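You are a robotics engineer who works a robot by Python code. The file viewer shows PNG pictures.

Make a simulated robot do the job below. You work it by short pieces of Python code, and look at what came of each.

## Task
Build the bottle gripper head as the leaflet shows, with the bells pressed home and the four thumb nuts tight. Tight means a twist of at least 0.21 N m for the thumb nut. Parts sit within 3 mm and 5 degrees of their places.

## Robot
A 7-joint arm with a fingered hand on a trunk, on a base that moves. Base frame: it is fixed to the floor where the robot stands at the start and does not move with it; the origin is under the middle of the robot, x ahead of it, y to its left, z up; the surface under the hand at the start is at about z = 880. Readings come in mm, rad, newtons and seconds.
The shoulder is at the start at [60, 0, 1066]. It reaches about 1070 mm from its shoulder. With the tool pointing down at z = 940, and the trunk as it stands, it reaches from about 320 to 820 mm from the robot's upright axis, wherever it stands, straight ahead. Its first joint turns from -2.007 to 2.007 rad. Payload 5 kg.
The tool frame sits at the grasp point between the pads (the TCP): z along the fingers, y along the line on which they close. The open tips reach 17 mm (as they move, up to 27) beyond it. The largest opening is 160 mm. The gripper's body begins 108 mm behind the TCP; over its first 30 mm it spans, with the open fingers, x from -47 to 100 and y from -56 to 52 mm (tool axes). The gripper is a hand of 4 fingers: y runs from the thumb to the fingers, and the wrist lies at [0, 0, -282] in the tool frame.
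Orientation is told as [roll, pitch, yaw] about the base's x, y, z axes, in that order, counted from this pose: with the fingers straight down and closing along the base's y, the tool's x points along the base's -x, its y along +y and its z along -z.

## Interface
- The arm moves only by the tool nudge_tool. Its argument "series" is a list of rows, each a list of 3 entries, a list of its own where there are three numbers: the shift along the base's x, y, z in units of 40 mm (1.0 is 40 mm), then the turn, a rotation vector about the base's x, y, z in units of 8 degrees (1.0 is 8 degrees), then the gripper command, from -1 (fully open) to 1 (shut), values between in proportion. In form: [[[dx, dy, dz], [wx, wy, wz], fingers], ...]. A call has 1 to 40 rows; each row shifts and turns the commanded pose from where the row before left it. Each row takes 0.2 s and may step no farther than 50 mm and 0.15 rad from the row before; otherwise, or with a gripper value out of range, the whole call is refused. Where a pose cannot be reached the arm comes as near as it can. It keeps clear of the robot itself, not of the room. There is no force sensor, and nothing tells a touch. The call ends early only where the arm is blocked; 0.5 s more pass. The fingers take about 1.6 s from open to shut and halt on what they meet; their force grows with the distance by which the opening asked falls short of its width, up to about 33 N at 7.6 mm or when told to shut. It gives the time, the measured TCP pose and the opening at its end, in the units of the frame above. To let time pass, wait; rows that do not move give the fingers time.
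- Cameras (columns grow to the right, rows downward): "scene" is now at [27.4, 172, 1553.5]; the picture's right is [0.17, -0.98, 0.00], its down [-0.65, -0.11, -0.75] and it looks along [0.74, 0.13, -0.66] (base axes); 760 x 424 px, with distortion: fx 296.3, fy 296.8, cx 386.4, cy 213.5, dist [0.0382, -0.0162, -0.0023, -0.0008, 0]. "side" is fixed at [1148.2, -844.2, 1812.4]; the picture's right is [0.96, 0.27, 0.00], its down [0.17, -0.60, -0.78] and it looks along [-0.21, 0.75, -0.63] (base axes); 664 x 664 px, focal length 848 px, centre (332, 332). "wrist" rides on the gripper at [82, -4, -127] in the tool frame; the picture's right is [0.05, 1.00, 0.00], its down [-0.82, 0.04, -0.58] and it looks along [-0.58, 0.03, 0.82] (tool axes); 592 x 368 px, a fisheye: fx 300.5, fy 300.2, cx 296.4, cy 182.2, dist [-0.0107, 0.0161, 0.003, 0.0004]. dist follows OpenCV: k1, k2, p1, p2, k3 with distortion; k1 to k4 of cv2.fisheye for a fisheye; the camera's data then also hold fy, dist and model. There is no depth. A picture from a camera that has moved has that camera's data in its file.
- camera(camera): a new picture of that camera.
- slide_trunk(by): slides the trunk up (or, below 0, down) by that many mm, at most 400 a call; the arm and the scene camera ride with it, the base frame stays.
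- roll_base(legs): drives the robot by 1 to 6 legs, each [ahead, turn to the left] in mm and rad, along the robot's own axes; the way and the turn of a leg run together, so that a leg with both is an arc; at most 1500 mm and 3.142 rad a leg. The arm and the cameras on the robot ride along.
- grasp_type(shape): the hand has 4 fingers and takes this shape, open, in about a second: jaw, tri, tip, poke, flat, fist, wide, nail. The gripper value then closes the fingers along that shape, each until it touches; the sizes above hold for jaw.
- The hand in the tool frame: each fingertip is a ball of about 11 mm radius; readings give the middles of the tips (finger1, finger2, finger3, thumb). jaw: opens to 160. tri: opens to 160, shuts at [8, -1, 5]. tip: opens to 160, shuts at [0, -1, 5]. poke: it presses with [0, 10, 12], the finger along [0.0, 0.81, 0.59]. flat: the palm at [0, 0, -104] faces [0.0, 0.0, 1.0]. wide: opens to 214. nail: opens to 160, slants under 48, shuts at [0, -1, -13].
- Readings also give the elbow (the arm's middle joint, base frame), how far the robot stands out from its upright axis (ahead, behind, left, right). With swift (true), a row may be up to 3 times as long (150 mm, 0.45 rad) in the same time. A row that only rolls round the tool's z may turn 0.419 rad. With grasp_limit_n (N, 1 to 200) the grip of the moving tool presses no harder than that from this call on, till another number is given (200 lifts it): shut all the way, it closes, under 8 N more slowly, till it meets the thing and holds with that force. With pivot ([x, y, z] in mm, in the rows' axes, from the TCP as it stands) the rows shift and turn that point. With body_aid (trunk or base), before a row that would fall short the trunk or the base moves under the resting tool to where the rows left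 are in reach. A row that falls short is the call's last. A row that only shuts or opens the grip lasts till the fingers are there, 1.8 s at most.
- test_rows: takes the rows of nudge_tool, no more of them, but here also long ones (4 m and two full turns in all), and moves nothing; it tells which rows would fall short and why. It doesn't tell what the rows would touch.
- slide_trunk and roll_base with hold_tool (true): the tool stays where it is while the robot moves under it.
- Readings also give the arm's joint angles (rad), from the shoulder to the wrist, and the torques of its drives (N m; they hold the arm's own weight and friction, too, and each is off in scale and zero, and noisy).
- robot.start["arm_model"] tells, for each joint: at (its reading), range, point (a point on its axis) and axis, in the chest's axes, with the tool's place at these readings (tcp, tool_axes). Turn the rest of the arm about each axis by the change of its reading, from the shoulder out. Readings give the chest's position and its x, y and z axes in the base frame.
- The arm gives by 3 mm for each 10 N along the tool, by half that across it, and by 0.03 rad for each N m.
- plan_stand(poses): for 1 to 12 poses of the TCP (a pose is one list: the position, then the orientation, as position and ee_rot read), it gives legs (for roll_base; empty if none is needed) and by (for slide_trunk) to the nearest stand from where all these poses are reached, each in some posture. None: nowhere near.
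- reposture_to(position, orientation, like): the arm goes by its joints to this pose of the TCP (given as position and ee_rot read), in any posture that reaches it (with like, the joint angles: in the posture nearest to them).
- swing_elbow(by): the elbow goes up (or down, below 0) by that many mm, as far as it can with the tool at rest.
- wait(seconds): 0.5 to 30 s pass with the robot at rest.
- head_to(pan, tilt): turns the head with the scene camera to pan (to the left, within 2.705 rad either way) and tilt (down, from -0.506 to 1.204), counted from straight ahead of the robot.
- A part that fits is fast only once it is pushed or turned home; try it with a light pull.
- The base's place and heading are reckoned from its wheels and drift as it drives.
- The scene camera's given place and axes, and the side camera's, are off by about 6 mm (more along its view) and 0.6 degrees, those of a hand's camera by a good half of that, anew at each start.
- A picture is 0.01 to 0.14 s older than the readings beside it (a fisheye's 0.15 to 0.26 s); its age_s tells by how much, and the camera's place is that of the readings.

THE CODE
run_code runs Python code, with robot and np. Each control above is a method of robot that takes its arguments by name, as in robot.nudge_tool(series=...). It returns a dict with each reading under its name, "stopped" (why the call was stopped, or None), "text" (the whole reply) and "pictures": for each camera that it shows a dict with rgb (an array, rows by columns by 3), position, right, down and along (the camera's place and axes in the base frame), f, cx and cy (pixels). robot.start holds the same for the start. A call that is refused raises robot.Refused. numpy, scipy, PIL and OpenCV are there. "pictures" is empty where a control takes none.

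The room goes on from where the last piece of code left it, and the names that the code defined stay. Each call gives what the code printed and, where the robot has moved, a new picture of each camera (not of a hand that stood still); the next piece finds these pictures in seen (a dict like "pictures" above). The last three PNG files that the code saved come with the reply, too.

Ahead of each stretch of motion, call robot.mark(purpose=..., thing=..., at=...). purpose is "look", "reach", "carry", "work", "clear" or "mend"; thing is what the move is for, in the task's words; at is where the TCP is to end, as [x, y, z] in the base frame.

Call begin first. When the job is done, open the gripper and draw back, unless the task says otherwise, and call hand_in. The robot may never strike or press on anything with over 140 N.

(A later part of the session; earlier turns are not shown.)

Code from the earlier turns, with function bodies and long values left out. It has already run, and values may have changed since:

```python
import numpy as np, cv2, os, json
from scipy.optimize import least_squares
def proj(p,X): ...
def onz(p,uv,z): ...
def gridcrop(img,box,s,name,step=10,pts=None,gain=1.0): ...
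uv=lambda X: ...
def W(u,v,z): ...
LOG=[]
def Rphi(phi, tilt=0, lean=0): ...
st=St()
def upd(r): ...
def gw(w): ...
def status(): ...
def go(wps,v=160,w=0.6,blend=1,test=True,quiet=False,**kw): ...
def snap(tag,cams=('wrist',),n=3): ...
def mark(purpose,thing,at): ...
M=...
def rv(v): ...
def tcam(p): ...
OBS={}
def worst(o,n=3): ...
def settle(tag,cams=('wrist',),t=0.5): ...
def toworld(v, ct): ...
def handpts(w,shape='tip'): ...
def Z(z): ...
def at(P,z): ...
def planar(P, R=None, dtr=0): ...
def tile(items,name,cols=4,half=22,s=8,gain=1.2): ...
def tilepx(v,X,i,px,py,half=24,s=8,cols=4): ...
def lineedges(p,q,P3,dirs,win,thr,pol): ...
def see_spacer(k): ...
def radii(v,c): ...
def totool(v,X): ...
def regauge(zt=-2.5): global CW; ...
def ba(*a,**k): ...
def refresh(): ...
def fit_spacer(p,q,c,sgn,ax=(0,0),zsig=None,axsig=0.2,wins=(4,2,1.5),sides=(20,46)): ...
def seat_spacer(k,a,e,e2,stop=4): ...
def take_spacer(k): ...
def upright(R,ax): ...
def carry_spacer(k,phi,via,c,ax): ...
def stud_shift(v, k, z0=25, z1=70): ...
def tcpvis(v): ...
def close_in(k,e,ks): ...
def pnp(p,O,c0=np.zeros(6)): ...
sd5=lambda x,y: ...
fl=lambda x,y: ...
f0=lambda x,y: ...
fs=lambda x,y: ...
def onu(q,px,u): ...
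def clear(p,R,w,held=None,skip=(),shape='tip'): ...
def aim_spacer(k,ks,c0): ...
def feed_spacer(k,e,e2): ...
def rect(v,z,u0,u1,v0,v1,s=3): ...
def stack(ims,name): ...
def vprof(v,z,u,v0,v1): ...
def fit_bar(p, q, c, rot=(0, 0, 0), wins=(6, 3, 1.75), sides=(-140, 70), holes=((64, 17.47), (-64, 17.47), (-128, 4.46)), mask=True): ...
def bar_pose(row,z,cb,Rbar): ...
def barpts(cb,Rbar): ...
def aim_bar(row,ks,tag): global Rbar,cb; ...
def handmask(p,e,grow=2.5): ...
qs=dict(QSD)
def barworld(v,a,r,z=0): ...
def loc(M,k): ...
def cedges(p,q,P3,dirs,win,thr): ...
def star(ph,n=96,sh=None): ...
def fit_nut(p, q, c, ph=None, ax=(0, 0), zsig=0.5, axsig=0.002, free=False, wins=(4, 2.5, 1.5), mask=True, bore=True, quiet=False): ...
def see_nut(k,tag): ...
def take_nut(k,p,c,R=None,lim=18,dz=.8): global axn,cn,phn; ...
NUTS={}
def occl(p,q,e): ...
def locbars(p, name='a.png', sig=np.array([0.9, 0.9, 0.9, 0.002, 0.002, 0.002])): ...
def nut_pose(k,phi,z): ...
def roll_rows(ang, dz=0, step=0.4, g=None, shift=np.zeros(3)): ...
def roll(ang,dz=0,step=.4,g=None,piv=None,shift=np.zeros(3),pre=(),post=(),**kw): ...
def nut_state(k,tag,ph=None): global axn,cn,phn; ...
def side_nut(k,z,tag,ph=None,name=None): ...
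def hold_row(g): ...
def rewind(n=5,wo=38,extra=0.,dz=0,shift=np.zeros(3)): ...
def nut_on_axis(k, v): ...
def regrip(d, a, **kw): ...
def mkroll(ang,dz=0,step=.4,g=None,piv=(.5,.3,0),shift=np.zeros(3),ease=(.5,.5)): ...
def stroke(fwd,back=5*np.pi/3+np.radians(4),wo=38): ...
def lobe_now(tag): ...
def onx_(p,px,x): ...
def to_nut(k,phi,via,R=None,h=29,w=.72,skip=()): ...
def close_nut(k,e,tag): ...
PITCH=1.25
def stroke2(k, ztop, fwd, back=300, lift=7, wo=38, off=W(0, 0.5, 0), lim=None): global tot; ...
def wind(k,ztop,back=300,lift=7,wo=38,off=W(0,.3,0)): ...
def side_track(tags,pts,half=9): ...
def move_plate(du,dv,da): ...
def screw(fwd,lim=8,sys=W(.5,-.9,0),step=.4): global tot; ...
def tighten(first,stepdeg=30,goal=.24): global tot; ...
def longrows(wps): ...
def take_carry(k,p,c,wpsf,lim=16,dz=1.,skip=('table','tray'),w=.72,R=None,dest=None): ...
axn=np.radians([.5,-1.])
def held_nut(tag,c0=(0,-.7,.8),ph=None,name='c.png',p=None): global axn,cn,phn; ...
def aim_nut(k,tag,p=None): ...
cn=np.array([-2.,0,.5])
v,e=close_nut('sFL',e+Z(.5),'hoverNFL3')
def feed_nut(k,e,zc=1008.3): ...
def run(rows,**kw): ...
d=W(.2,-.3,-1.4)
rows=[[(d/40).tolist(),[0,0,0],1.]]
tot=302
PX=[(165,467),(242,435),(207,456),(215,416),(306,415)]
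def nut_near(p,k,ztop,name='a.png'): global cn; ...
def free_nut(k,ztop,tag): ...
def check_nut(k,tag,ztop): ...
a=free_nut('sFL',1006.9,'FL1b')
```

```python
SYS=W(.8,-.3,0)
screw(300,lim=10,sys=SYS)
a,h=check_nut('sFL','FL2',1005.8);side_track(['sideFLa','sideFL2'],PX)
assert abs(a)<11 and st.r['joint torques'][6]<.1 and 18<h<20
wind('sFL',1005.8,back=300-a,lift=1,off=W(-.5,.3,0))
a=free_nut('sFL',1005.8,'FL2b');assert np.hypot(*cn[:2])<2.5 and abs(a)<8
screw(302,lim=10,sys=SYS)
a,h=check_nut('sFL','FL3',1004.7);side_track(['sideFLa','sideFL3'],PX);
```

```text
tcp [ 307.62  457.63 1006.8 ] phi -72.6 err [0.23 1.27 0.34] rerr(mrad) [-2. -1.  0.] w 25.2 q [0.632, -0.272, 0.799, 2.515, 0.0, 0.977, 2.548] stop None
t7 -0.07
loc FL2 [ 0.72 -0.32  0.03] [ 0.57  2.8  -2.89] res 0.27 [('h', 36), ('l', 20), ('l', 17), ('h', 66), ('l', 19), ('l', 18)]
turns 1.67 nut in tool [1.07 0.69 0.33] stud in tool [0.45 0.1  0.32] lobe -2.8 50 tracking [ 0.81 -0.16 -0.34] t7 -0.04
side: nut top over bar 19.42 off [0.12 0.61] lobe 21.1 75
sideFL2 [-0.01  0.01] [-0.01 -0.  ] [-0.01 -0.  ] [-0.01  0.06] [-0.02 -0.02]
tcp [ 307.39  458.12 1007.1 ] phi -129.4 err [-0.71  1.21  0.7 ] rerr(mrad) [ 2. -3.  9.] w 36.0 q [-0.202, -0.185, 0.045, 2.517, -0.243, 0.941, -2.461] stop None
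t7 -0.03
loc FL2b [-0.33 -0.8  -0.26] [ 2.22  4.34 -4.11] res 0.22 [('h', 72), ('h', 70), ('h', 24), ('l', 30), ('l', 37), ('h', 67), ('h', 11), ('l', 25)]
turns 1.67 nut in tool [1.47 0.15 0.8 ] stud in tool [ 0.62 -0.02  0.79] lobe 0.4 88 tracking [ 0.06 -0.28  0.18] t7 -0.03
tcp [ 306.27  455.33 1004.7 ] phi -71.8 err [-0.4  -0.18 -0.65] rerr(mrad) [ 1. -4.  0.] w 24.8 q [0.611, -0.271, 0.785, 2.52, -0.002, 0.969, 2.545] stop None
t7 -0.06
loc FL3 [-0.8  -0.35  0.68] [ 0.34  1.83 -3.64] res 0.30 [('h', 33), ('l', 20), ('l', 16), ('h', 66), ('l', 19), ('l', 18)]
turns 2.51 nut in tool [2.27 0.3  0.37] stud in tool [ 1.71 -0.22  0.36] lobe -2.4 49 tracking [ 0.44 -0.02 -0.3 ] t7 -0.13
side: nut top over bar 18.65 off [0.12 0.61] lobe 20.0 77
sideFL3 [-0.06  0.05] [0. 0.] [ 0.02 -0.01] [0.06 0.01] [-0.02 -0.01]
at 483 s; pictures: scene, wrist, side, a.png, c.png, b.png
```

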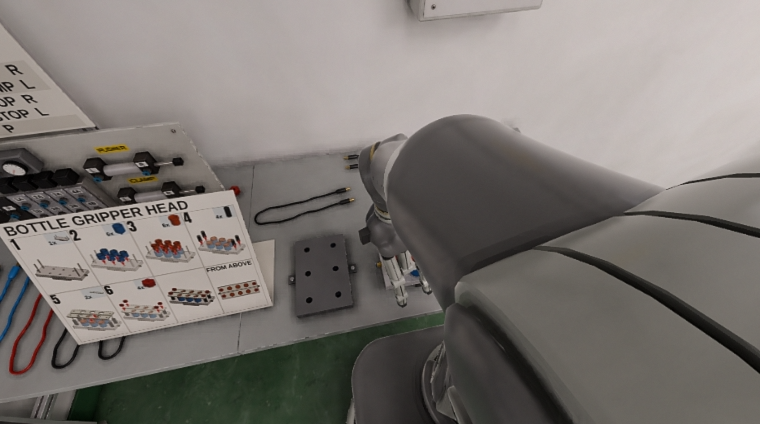

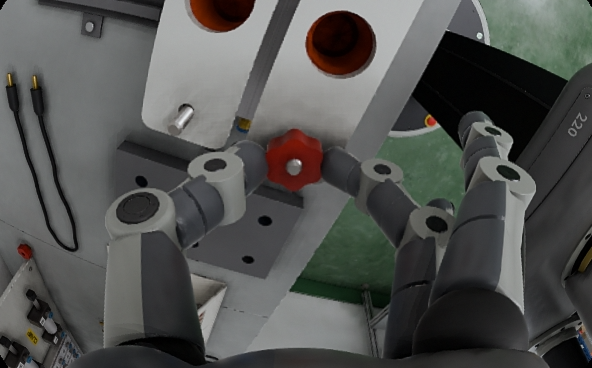

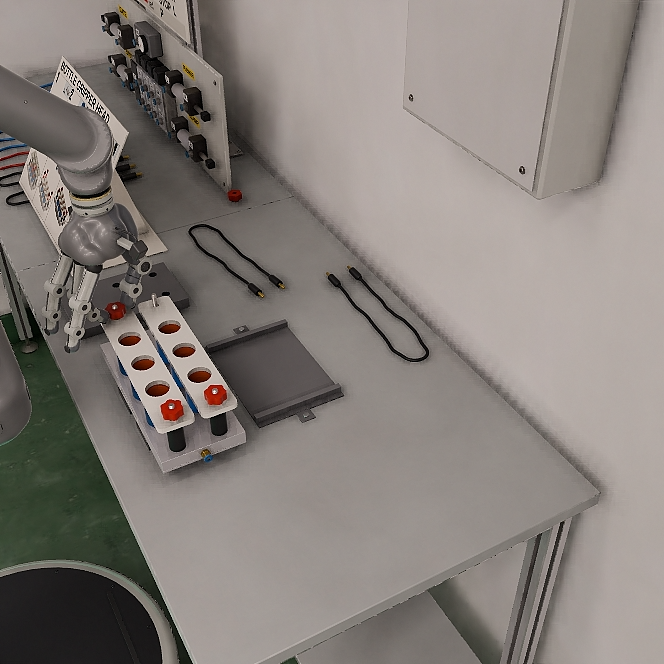

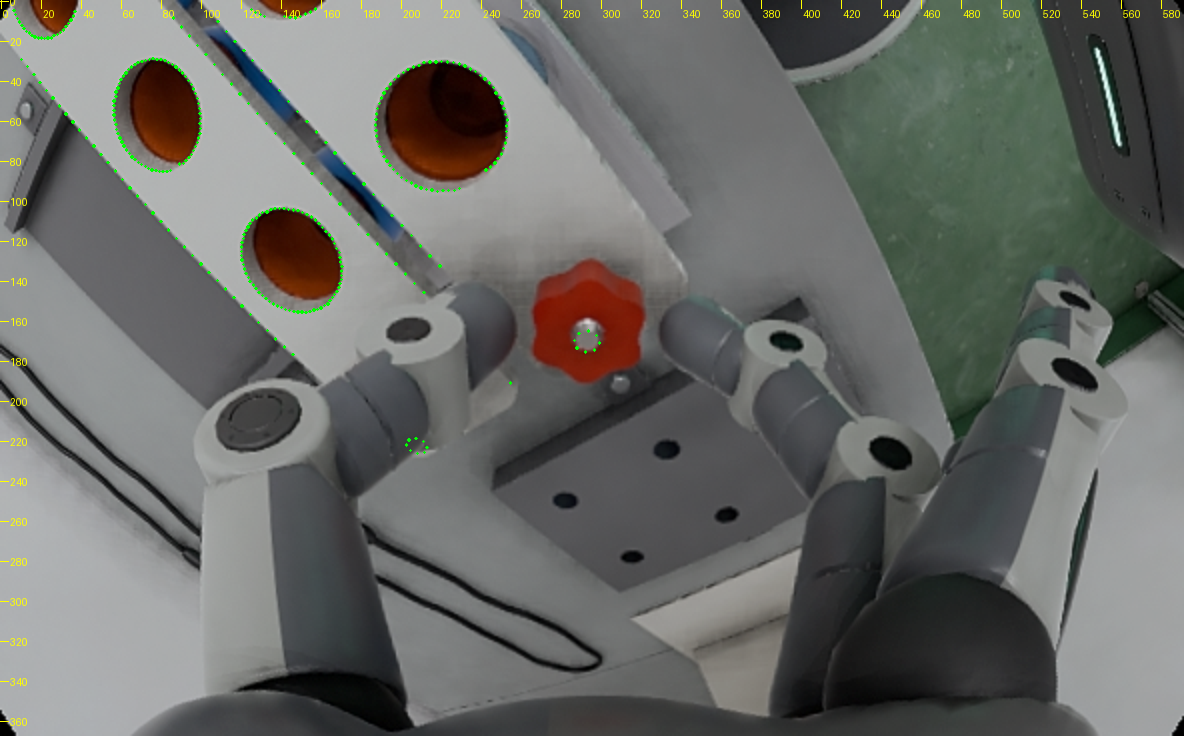

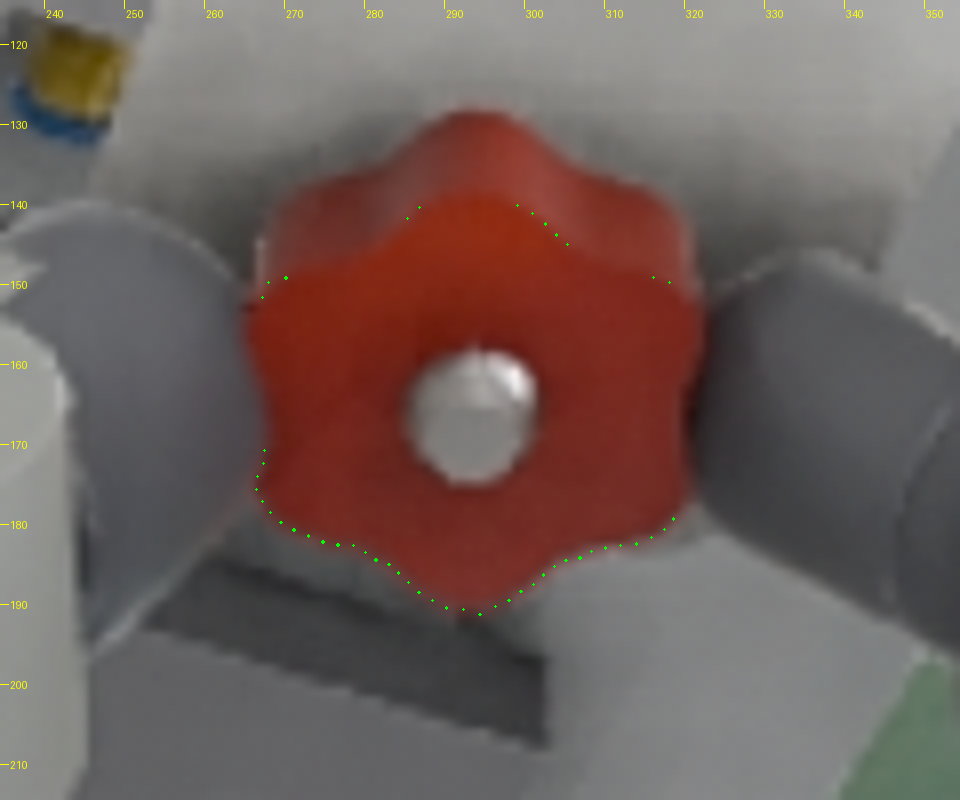

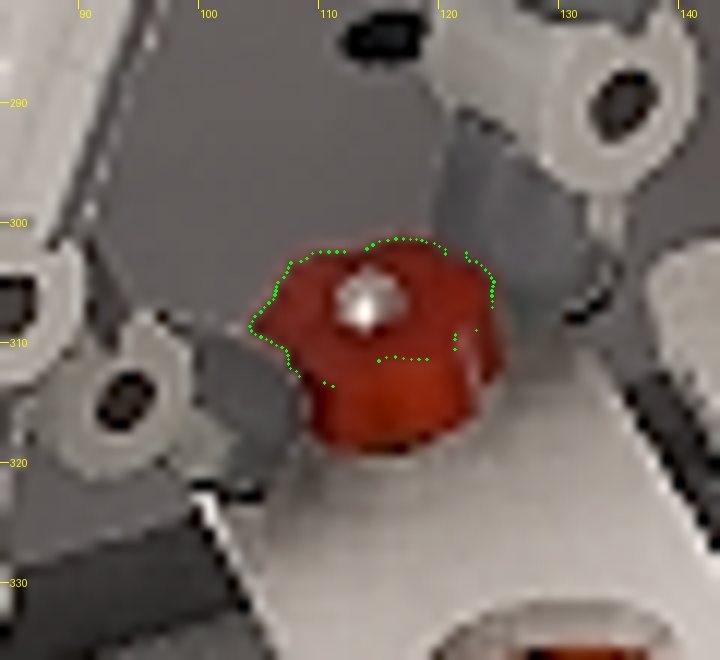

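```python
wind('sFL',1004.7,back=300-a,lift=1,off=W(0,0,0))
a=free_nut('sFL',1004.7,'FL3b');assert np.hypot(*cn[:2])<2.5 and abs(a)<8
screw(302,lim=10,sys=W(.4,-.2,0))
t=st.r['joint torques'][6];a,h=check_nut('sFL','FL4',1003.8);side_track(['sideFLa','sideFL4'],PX);
```

```text
tcp [ 307.7   457.14 1005.7 ] phi -128.7 err [-0.9   0.53  0.4 ] rerr(mrad) [-1. -0. 14.] w 35.8 q [-0.206, -0.182, 0.037, 2.517, -0.237, 0.941, -2.484] stop None
t7 -0.11
loc FL3b [-1.47 -0.22 -0.38] [ 2.04  3.45 -4.32] res 0.23 [('h', 72), ('h', 71), ('h', 23), ('l', 28), ('l', 36), ('h', 70), ('h', 12), ('l', 25)]
turns 2.51 nut in tool [ 1.07 -0.09  0.32] stud in tool [ 0.18 -0.19  0.31] lobe 0.4 91 tracking [-0.21 -0.39 -0.29] t7 -0.01
tcp [ 293.86  451.1  1002.7 ] phi -69.6 err [-13.66  -4.27  -1.55] rerr(mrad) [-4. 18. 33.] w 23.1 q [0.579, -0.262, 0.77, 2.525, 0.021, 0.965, 2.513] stop None
t7 1.12
loc FL4 [ 0.97 -0.54  0.81] [-0.14  2.74 -1.74] res 0.35 [('l', 16), ('l', 12), ('h', 44), ('l', 18), ('l', 16)]
turns 3.35 nut in tool [16.2  -1.26 -1.3 ] stud in tool [15.7  -1.16 -1.3 ] lobe 21.2 53 tracking [-13.19  -5.71  -1.37] t7 0.99
side: nut top over bar 18.34 off [0.37 1.86] lobe 59.5 68
sideFL4 [-0.17  0.04] [-0.1   0.31] [-0.25  0.19] [-0.15  0.28] [-0.01 -0.  ]
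at 494 s; pictures: scene, wrist, side, a.png, c.png, b.png
```

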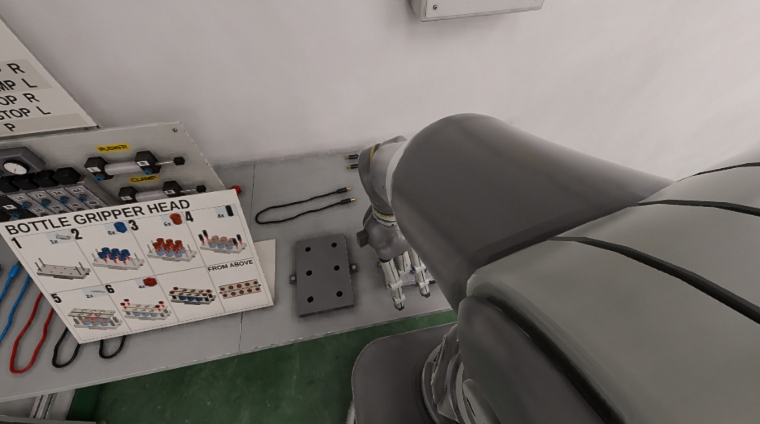

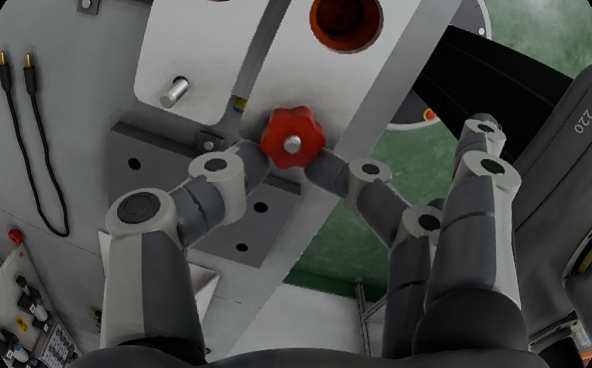

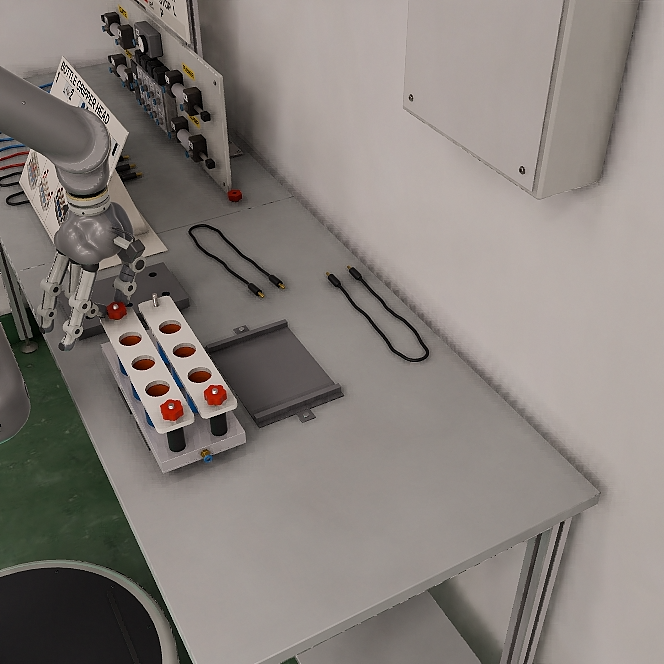

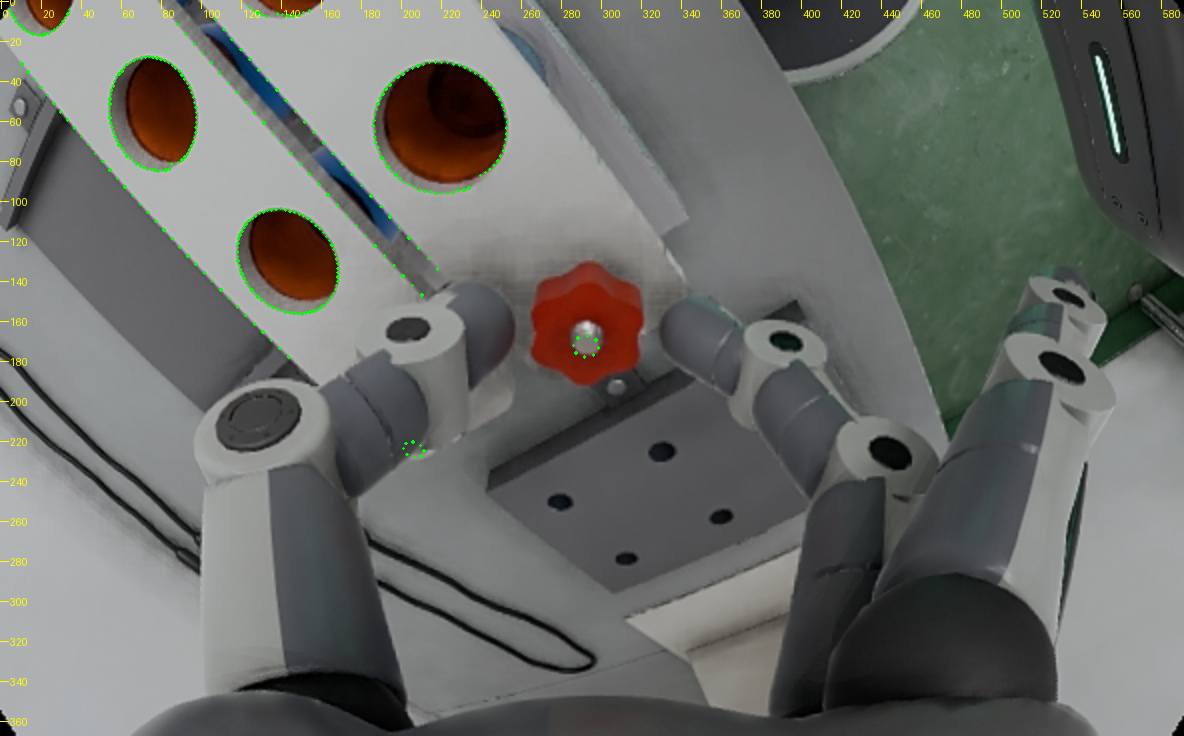

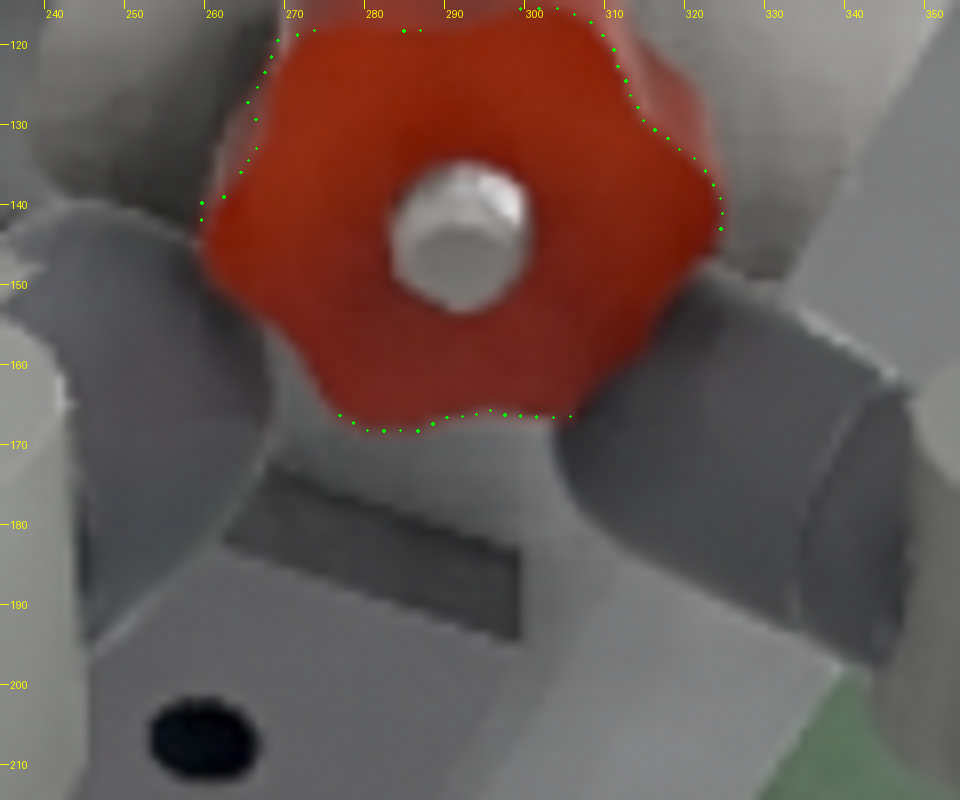

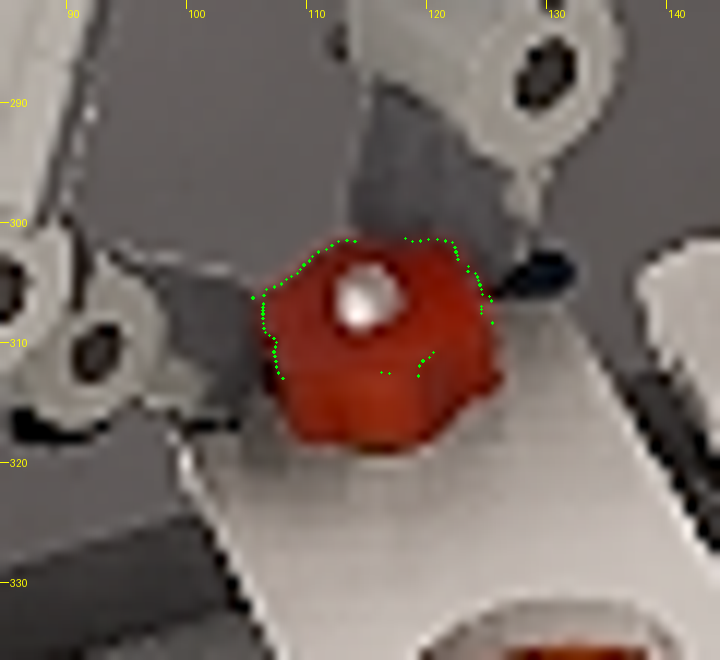

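```python
mark('mend','thumb nut',st.cp+W(-14,-5,0))
print(st.r['text'])
go([(st.cp+W(-13.8,-5.2,.5),rv([0,0,.03])@st.cR,None,25)],blend=0)
run([hold_row(gw(40))]);st.g=gw(40)
a=free_nut('sFL',1003.3,'FL4b');side_nut('sFL',1003,'sideFL4b',name='b.png')
PX2=PX+[(154,299),(103,346),(128,339),(169,327)];side_track(['sideDoneBR','sideFL4','sideFL4b'],PX2);
```

```text
time_s: 492.0
position: [529.7, 96.8, 1002.9]
ee_rot: [-0.001, -0.024, 2.683]
grip_width: 21.3
shape: tip
fingertips: [[30.1, 101.1, 2.9], [0.5, 15.2, 3.1], [-30.2, 95.6, 4.4], [0.2, -24.9, 3.4]]
joint angles: [0.578, -0.26, 0.764, 2.524, 0.024, 0.969, 2.505]
joint torques: [11.03, -5.49, -10.57, -6.68, -7.98, -3.84, 0.99]
elbow: [314.6, -129.1, 1524.4]
trunk travel left (down, up): [-752.0, 238.0]
robot x, y, heading: [351.8, -188.2, 0.757]
stands out: [406.0, 302.0, 345.0, 345.0]
chest position: [345.0, -185.2, 1143.3]
chest axes: [[0.7275, 0.6861, 0.0011], [-0.6861, 0.7275, -0.0035], [-0.0032, 0.0017, 1.0]]
head pan, tilt: [-0.202, 0.949]
tcp [ 290.28  450.23 1002.5 ] phi -69.8 err [-3.45  0.05 -2.25] rerr(mrad) [ 2.  2. -1.] w 17.9 q [0.593, -0.278, 0.819, 2.527, 0.023, 0.962, 2.543] stop None
tcp [ 293.86  451.1  1004.  ] phi -69.5 err [ 0.14  0.93 -0.75] rerr(mrad) [ 5. -5.  4.] w 41.4 q [0.597, -0.279, 0.819, 2.525, 0.016, 0.962, 2.543] stop None
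t7 -0.06
loc FL4b [ 0.73 -0.    0.9 ] [-0.49  2.78 -1.87] res 0.29 [('l', 16), ('l', 12), ('h', 45), ('l', 18), ('l', 16)]
turns 3.35 nut in tool [16.52 -0.78 -0.23] stud in tool [16.07 -0.83 -0.25] lobe 22.3 90 tracking [ 0.19 -0.36 -1.78] t7 -0.08
side: nut top over bar 17.96 off [0.36 1.81] lobe 57.4 69
sideFL4 [-0.18  0.02] [-0.11  0.3 ] [-0.23  0.19] [-0.17  0.24] [-0.01  0.01] [ 0.9  -0.14] [ 0.73 -0.27] [ 0.57 -0.03] [0.6  0.03]
sideFL4b [-0.13  0.02] [-0.08  0.29] [-0.23  0.24] [-0.21  0.26] [ 0.01 -0.01] [ 0.96 -0.16] [ 0.75 -0.35] [ 0.54 -0.03] [0.62 0.04]
at 497 s; pictures: scene, wrist, side, a.png, c.png, b.png
```

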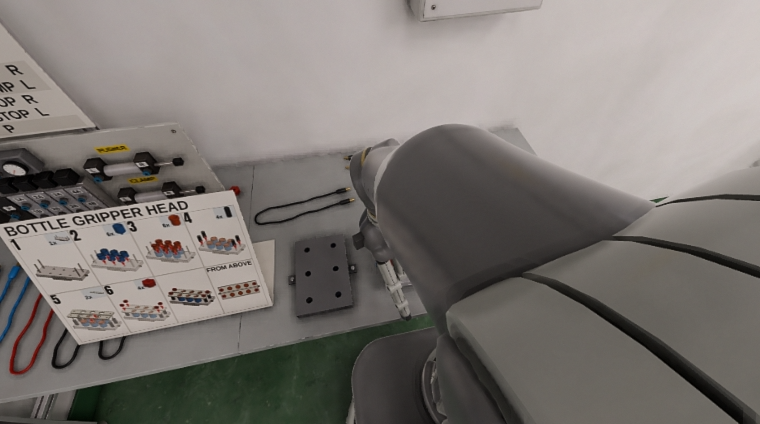

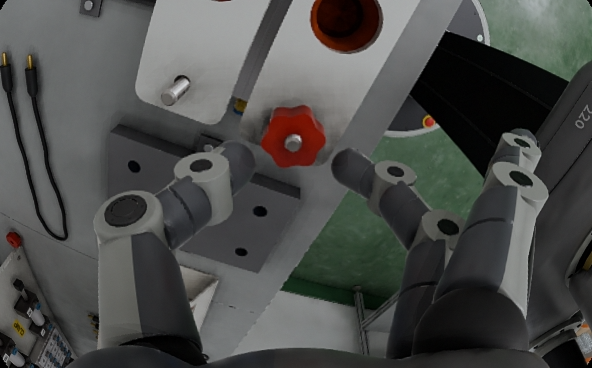

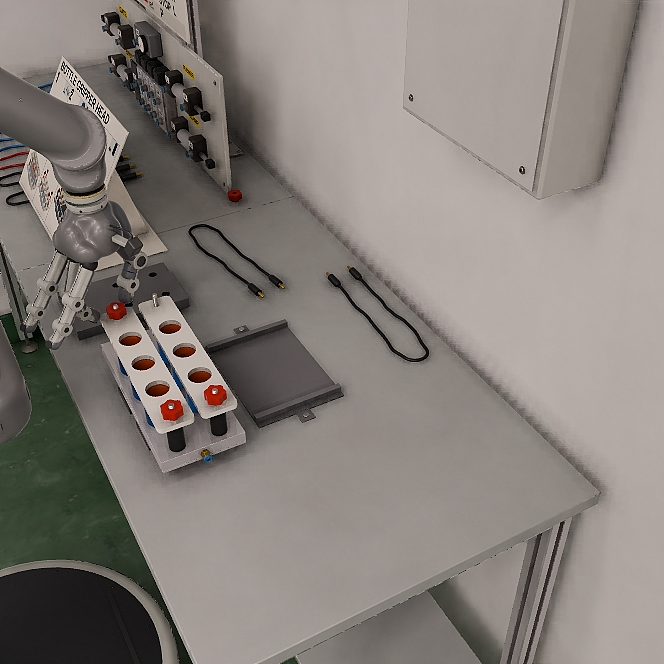

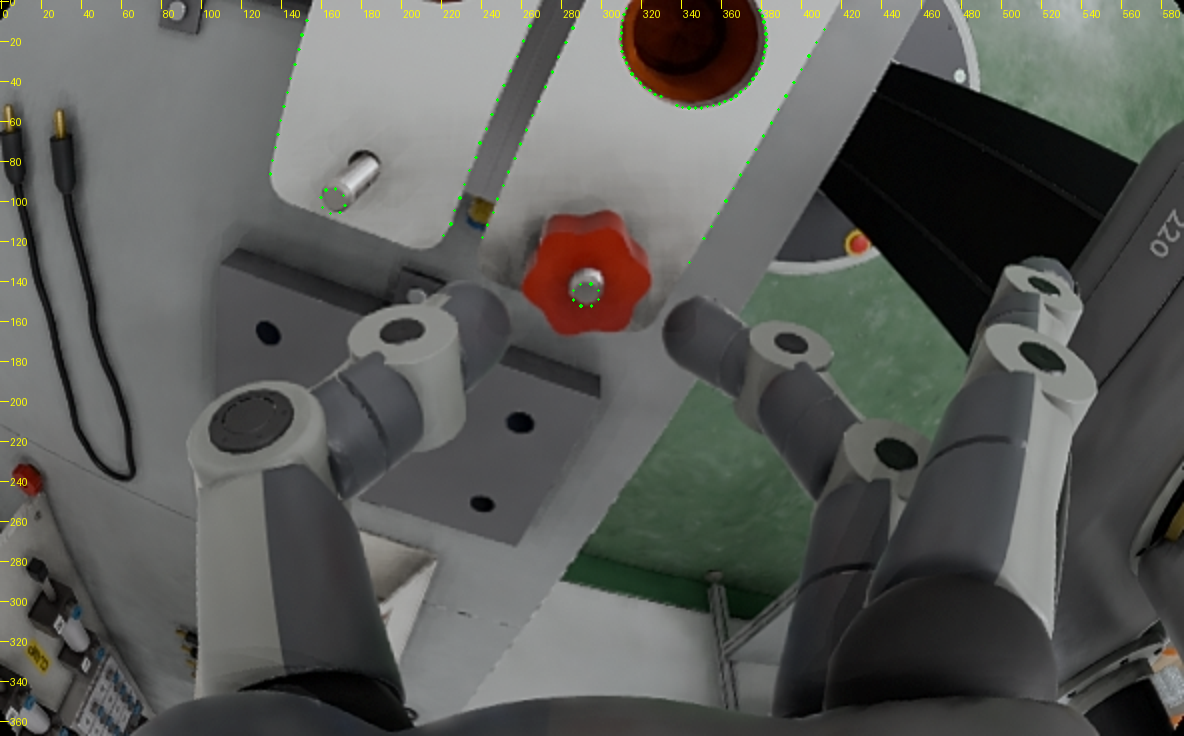

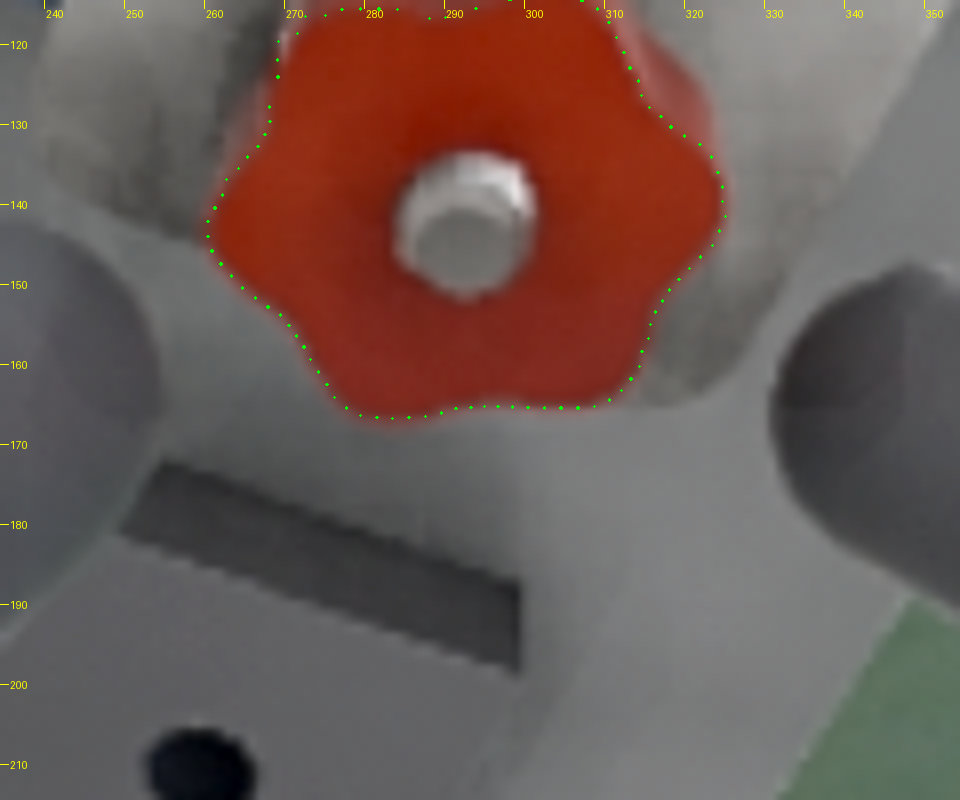

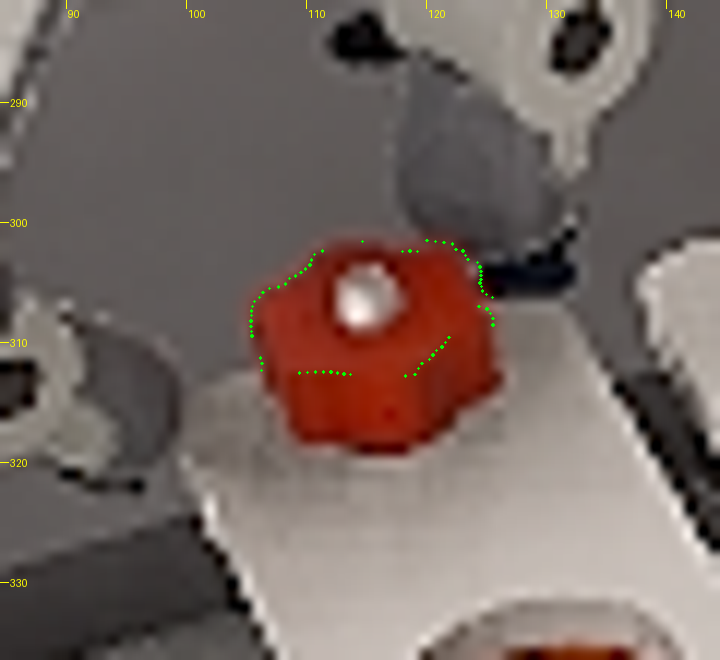

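```python
D=side_track(['sideDoneBR','sideFL4b'],PX2)['sideFL4b'];zs=[915,920,915,980,None,1005,924,984,984]
X=[onz(qs,px,z) for px,z in zip(PX2,zs) if z];Dd=np.array([d for d,z in zip(D,zs) if z]);C=W(M['pu'],M['pv'],0)
f=lambda x:np.concatenate([proj(qs,C+W(x[0],x[1],0)+rv([0,0,x[2]/1000])@(P-C))[0]-proj(qs,P)[0]-d for P,d in zip(X,Dd)])
so=least_squares(f,[0,0,0.]);print(so.x,np.abs(so.fun).mean());move_plate(*so.x)
print([uv(loc(M,k)) for k in('sFL','sBL')],M['pa'])
mark('work','thumb nut',at(loc(M,'sFL'),1004))
R1=rv(st.cR[:,2]*-.35)@st.cR
go([(at(loc(M,'sFL')-R1@np.array([.6,.2,0]),1006.5),R1,None,40)],blend=0)
wind('sFL',1004.,back=157.7-np.degrees(.35),lift=1,wo=41.,off=W(0,.3,0))
a=free_nut('sFL',1003.6,'FL4c')
```

```text
sideFL4b [-0.13  0.02] [-0.08  0.29] [-0.23  0.24] [-0.21  0.26] [ 0.01 -0.01] [ 0.96 -0.16] [ 0.75 -0.35] [ 0.54 -0.03] [0.62 0.04]
[ 0.26  0.52 -5.89] 0.06020393030399482
[array([ 308.73,  457.53, 1007.94]), array([ 309.68,  521.53, 1007.94])] -14.905172702390223
tcp [ 307.63  457.21 1006.4 ] phi -49.3 err [-0.51 -0.08 -0.1 ] rerr(mrad) [ 4. -2.  8.] w 41.4 q [0.531, -0.25, 0.712, 2.52, -0.033, 0.958, 2.189] stop None
tcp [ 308.3  458.5 1005.1] phi 88.3 err [-0.68  0.92  0.5 ] rerr(mrad) [2. 5. 6.] w 42.0 q [0.105, -0.188, 0.318, 2.517, -0.161, 0.935, -0.07] stop None
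t7 -0.09
loc FL4c [-0.26  0.07 -1.01] [ 0.11 -0.6  -7.39] res 0.26 [('h', 33), ('h', 47), ('h', 38), ('l', 42), ('l', 9), ('h', 64), ('h', 49), ('h', 39), ('l', 55), ('l', 44)]
turns 3.35 nut in tool [ 0.8 -0.3  0.8] stud in tool [ 1.09 -0.14  0.78] lobe 0.2 95 tracking [ 0.84  0.06 -0.22] t7 -0.01
at 501 s; pictures: scene, wrist, side, a.png, c.png
```

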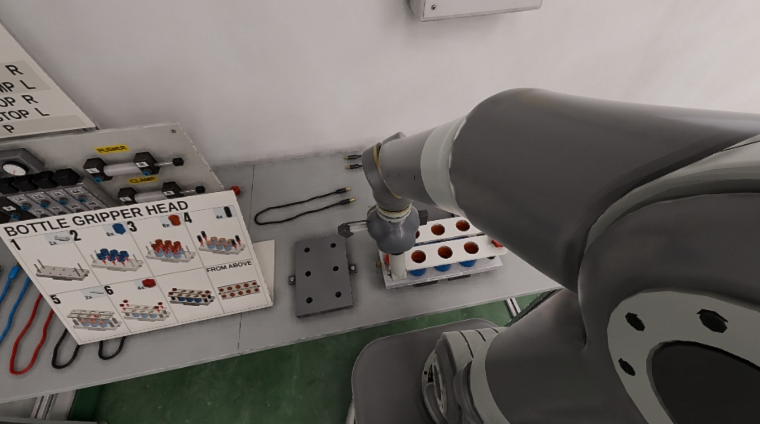

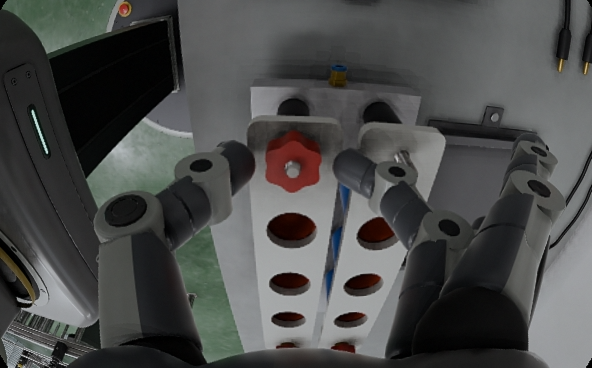

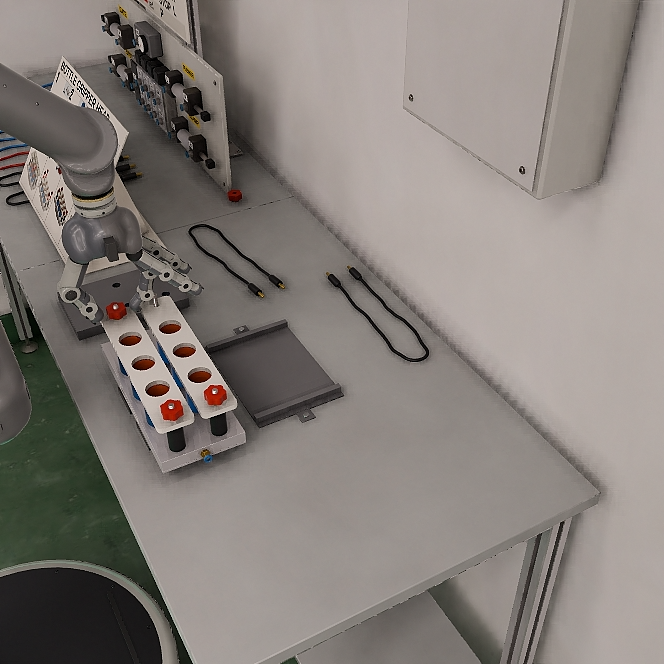

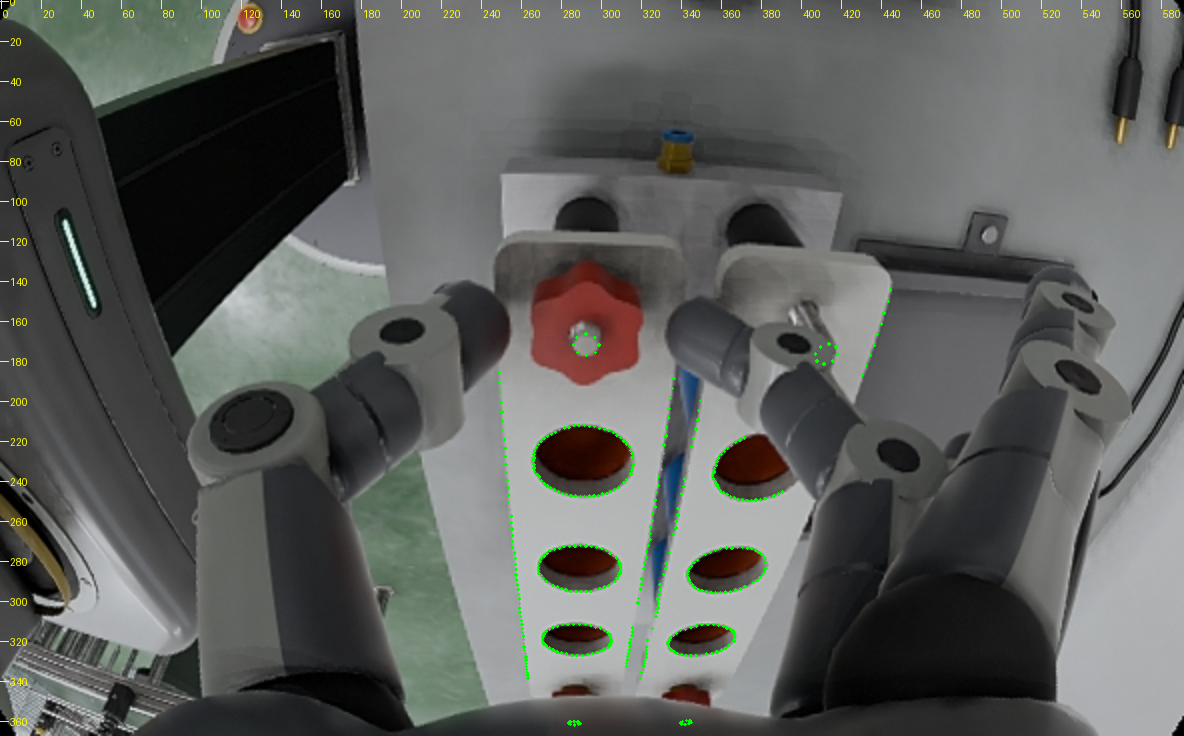

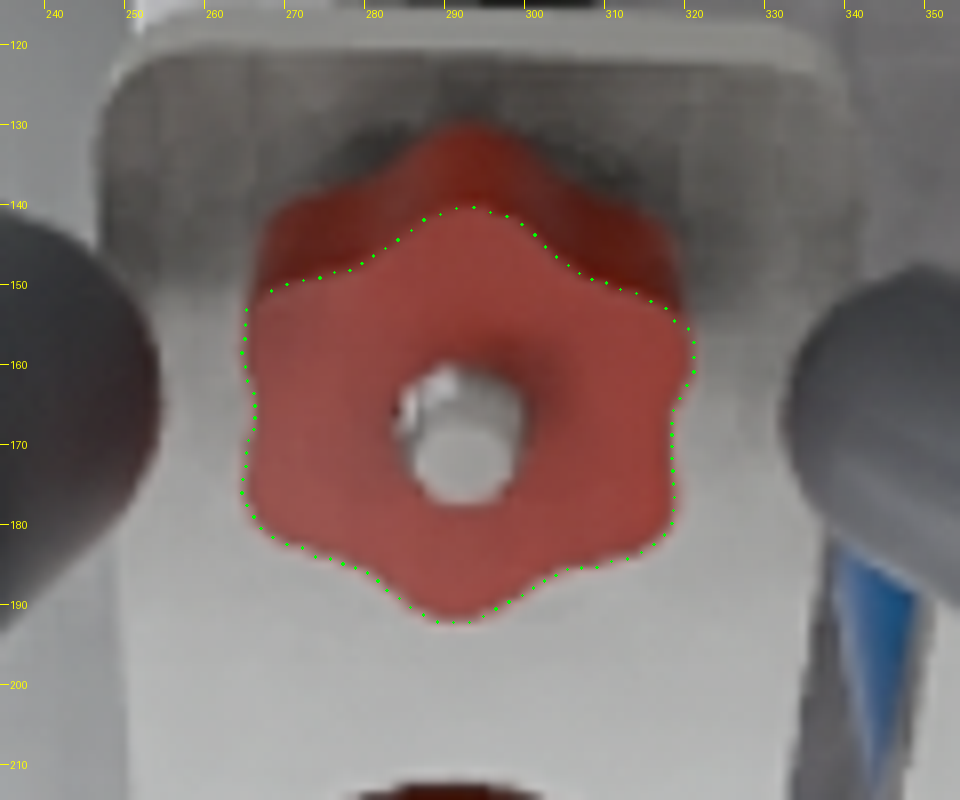

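```python
def tighten(first,stepdeg=25,goal=.27,sys=W(.4,-.2,0)):
    global tot
    r=screw(first,lim=33,step=.2,sys=sys)
    for i in range(10):
        t=r['joint torques'][6];e=np.hypot(*(st.p-st.cp)[:2]);print('turns %.2f'%(tot/360),'t7',t,'off %.1f'%e)
        if t>goal or r['joint angles'][6]>2.55 or e>4: break
        d=stepdeg if t<.12 else 16
        r=run(mkroll(np.radians(d),-PITCH*d/360*(t<.08),step=.2,piv=(cn[0],.5*cn[1]+.25,0)));tot+=d
tot=3.25*360
tighten(26)
a,h=check_nut('sFL','FL5',1003.4);side_track(['sideFL4b','sideFL5'],PX);
```

```text
tcp [ 308.37  458.43 1004.6 ] phi 62.8 err [-0.93  0.84  0.09] rerr(mrad) [ 2.  2. 15.] w 26.4 q [0.161, -0.192, 0.37, 2.519, -0.147, 0.935, 0.358] stop None
t7 0.17
turns 3.32 t7 0.17 off 1.3
tcp [ 308.45  458.22 1004.7 ] phi 46.6 err [-0.7   0.8   0.19] rerr(mrad) [ 2.  4. 12.] w 26.4 q [0.199, -0.195, 0.407, 2.519, -0.138, 0.937, 0.632] stop None
t7 0.32
turns 3.37 t7 0.32 off 1.1
loc FL5 [-1.5   1.04  0.12] [-3.73 -0.42 -4.7 ] res 0.21 [('h', 53), ('l', 12), ('l', 10), ('h', 32), ('h', 18), ('l', 31)]
turns 3.37 nut in tool [ 0.33 -0.33  0.71] stud in tool [ 0.72 -0.36  0.7 ] lobe -18.8 63 tracking [ 0.35 -0.12 -0.41] t7 0.31
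side: nut top over bar 17.77 off [-0.07 -0.37] lobe 36.8 64
sideFL5 [-0.08 -0.01] [-0.02 -0.  ] [-0.03  0.  ] [ 0.06 -0.03] [-0.03  0.  ]
at 506 s; pictures: scene, wrist, side, c.png, b.png
```

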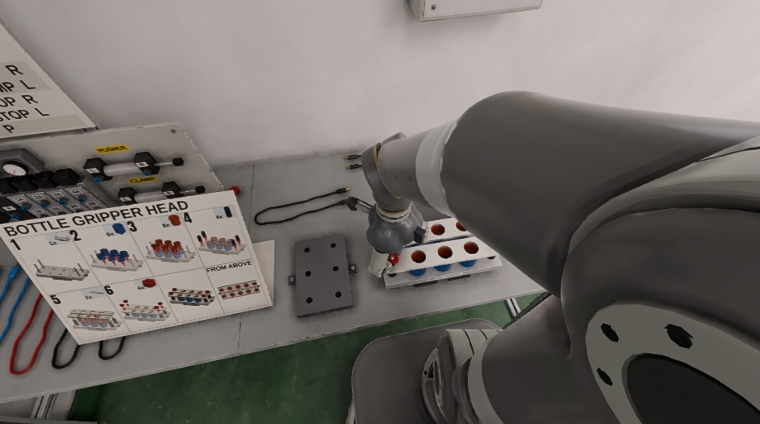

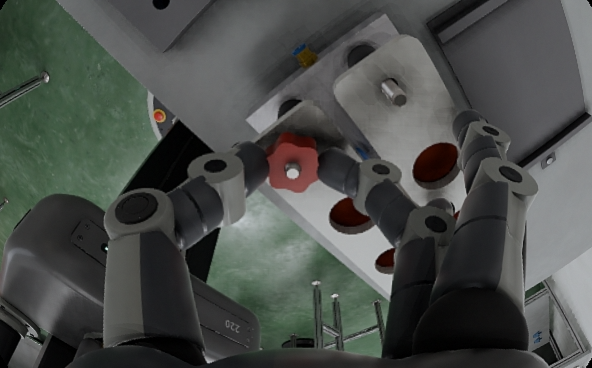

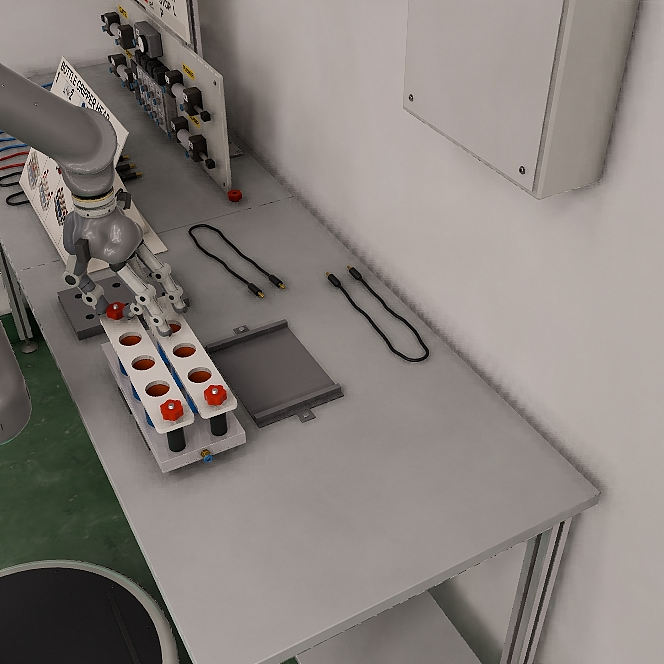

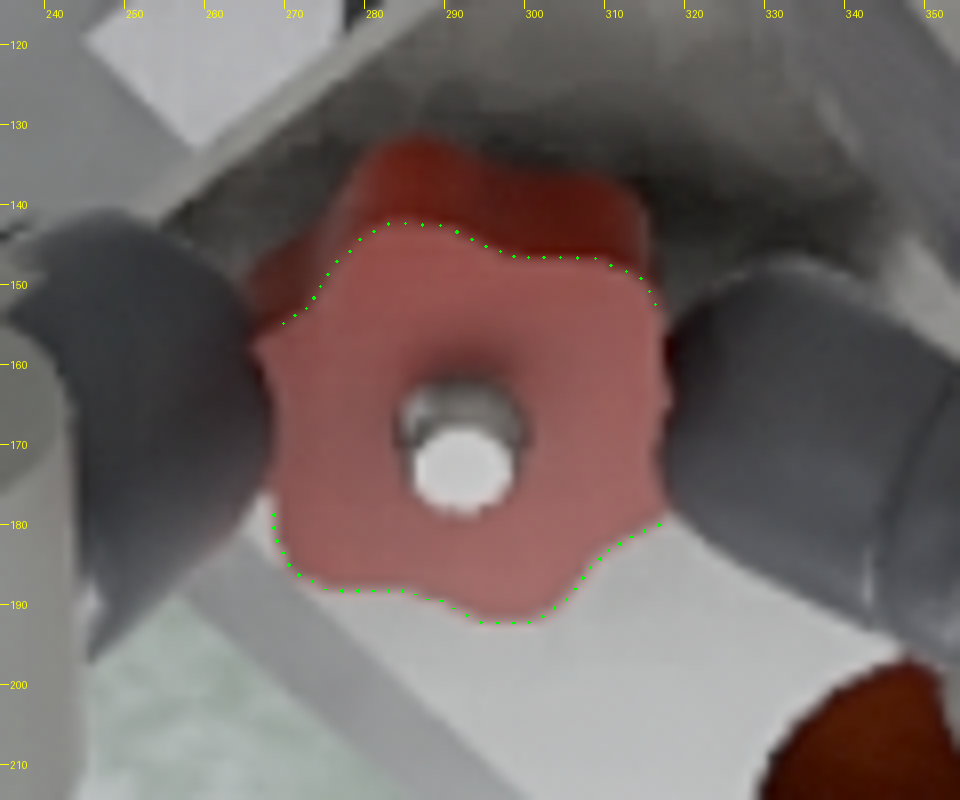

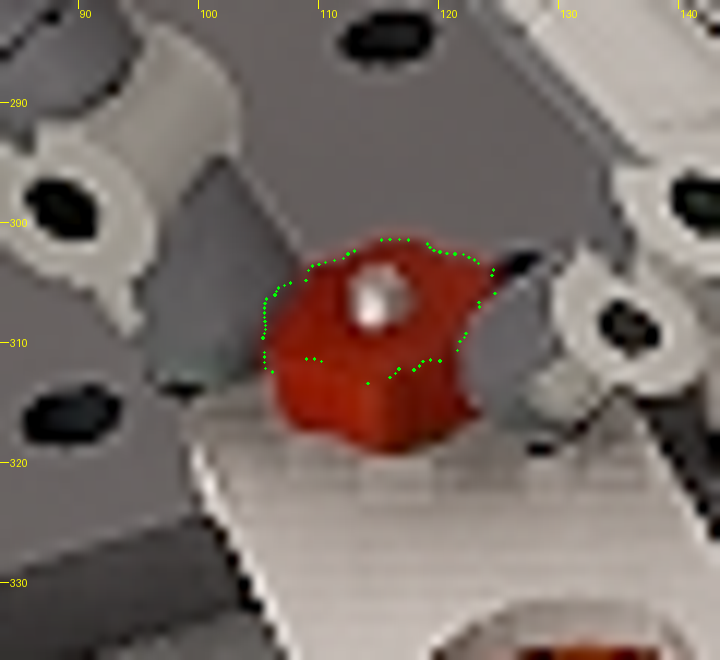

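```python
NUTS['sFL']=1004.;OBS['nutFL']=(*uv(loc(M,'sFL'))[:2],16,986,1004.2)
for k in('sFL','sFR','sBL','sBR'): OBS[k]=(*uv(loc(M,k))[:2],4.2,900,1008)
Pn=loc(M,'nd');print(uv(Pn))
for ph in(259,270):
  for t in(-14,-18,-21,-24,-28):
    R=Rphi(ph,t);G=Pn-Z(4.2)-5*R[:,2];print(ph,t,worst(clear(G,R,42,skip=('nd',)),5),np.round(planar(G,R),2))
sd=[x for x in LOG if x['tag']=='sideFL5'][0];R=Rphi(259,-21);G=Pn-Z(4.2)-5*R[:,2];H=handpts(42)
gridcrop(sd['rgb'],(150,20,330,240),5,'a.png',10,proj(qs,H[:,:3]@R.T+G),1.5)
x=[x for x in LOG if x['tag']=='FL4b' and x['cam']=='wrist'][0];gridcrop(x['rgb'],(0,180,140,368),6,'b.png',10,None,1.7)
edge=np.array([W(-131,v_,z) for v_ in(835,850) for z in np.linspace(880,1150,12)]);gridcrop(sd['rgb'],(190,50,280,215),7,'c.png',10,proj(qs,edge),1.6)
```

```text
[-109.57  838.84  898.04]
259 -14 [('table', -2.9), ('panel', -1.7), ('rod1', 24.2), ('rod2', 39.1), ('forearm-leaflet', 42.9)] [  1.21   0.65 764.61]
259 -18 [('table', -4.9), ('panel', 6.7), ('rod1', 36.4), ('rod2', 41.7), ('forearm-leaflet', 55.0)] [  1.15   0.78 751.18]
259 -21 [('table', -6.4), ('panel', 14.4), ('rod2', 42.7), ('rod1', 45.5), ('leafbase', 54.5)] [  1.11   0.86 741.47]
259 -24 [('table', -7.9), ('panel', 20.4), ('rod2', 43.8), ('leafbase', 54.0), ('rod1', 54.5)] [  1.08   0.93 732.11]
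259 -28 [('table', -9.8), ('panel', 20.3), ('rod2', 45.3), ('leafbase', 53.5), ('rod1', 66.5)] [  1.06   1.01 720.26]
270 -14 [('table', -2.9), ('panel', -1.1), ('rod1', 28.7), ('forearm-leaflet', 39.4), ('rod2', 50.6)] [  1.28   0.5  775.06]
270 -18 [('table', -4.9), ('panel', 9.3), ('rod1', 41.1), ('forearm-leaflet', 54.6), ('rod2', 55.1)] [  1.22   0.65 764.74]
270 -21 [('table', -6.4), ('panel', 17.0), ('rod1', 50.4), ('rod2', 56.1), ('leafbase', 58.7)] [  1.18   0.72 757.38]
270 -24 [('table', -7.9), ('panel', 19.8), ('rod2', 57.1), ('leafbase', 58.3), ('rod1', 59.6)] [  1.16   0.79 750.37]
270 -28 [('table', -9.8), ('panel', 19.9), ('leafbase', 57.8), ('rod2', 58.7), ('wall', 69.5)] [  1.13   0.86 741.62]
at 506 s; pictures: a.png, b.png, c.png
```

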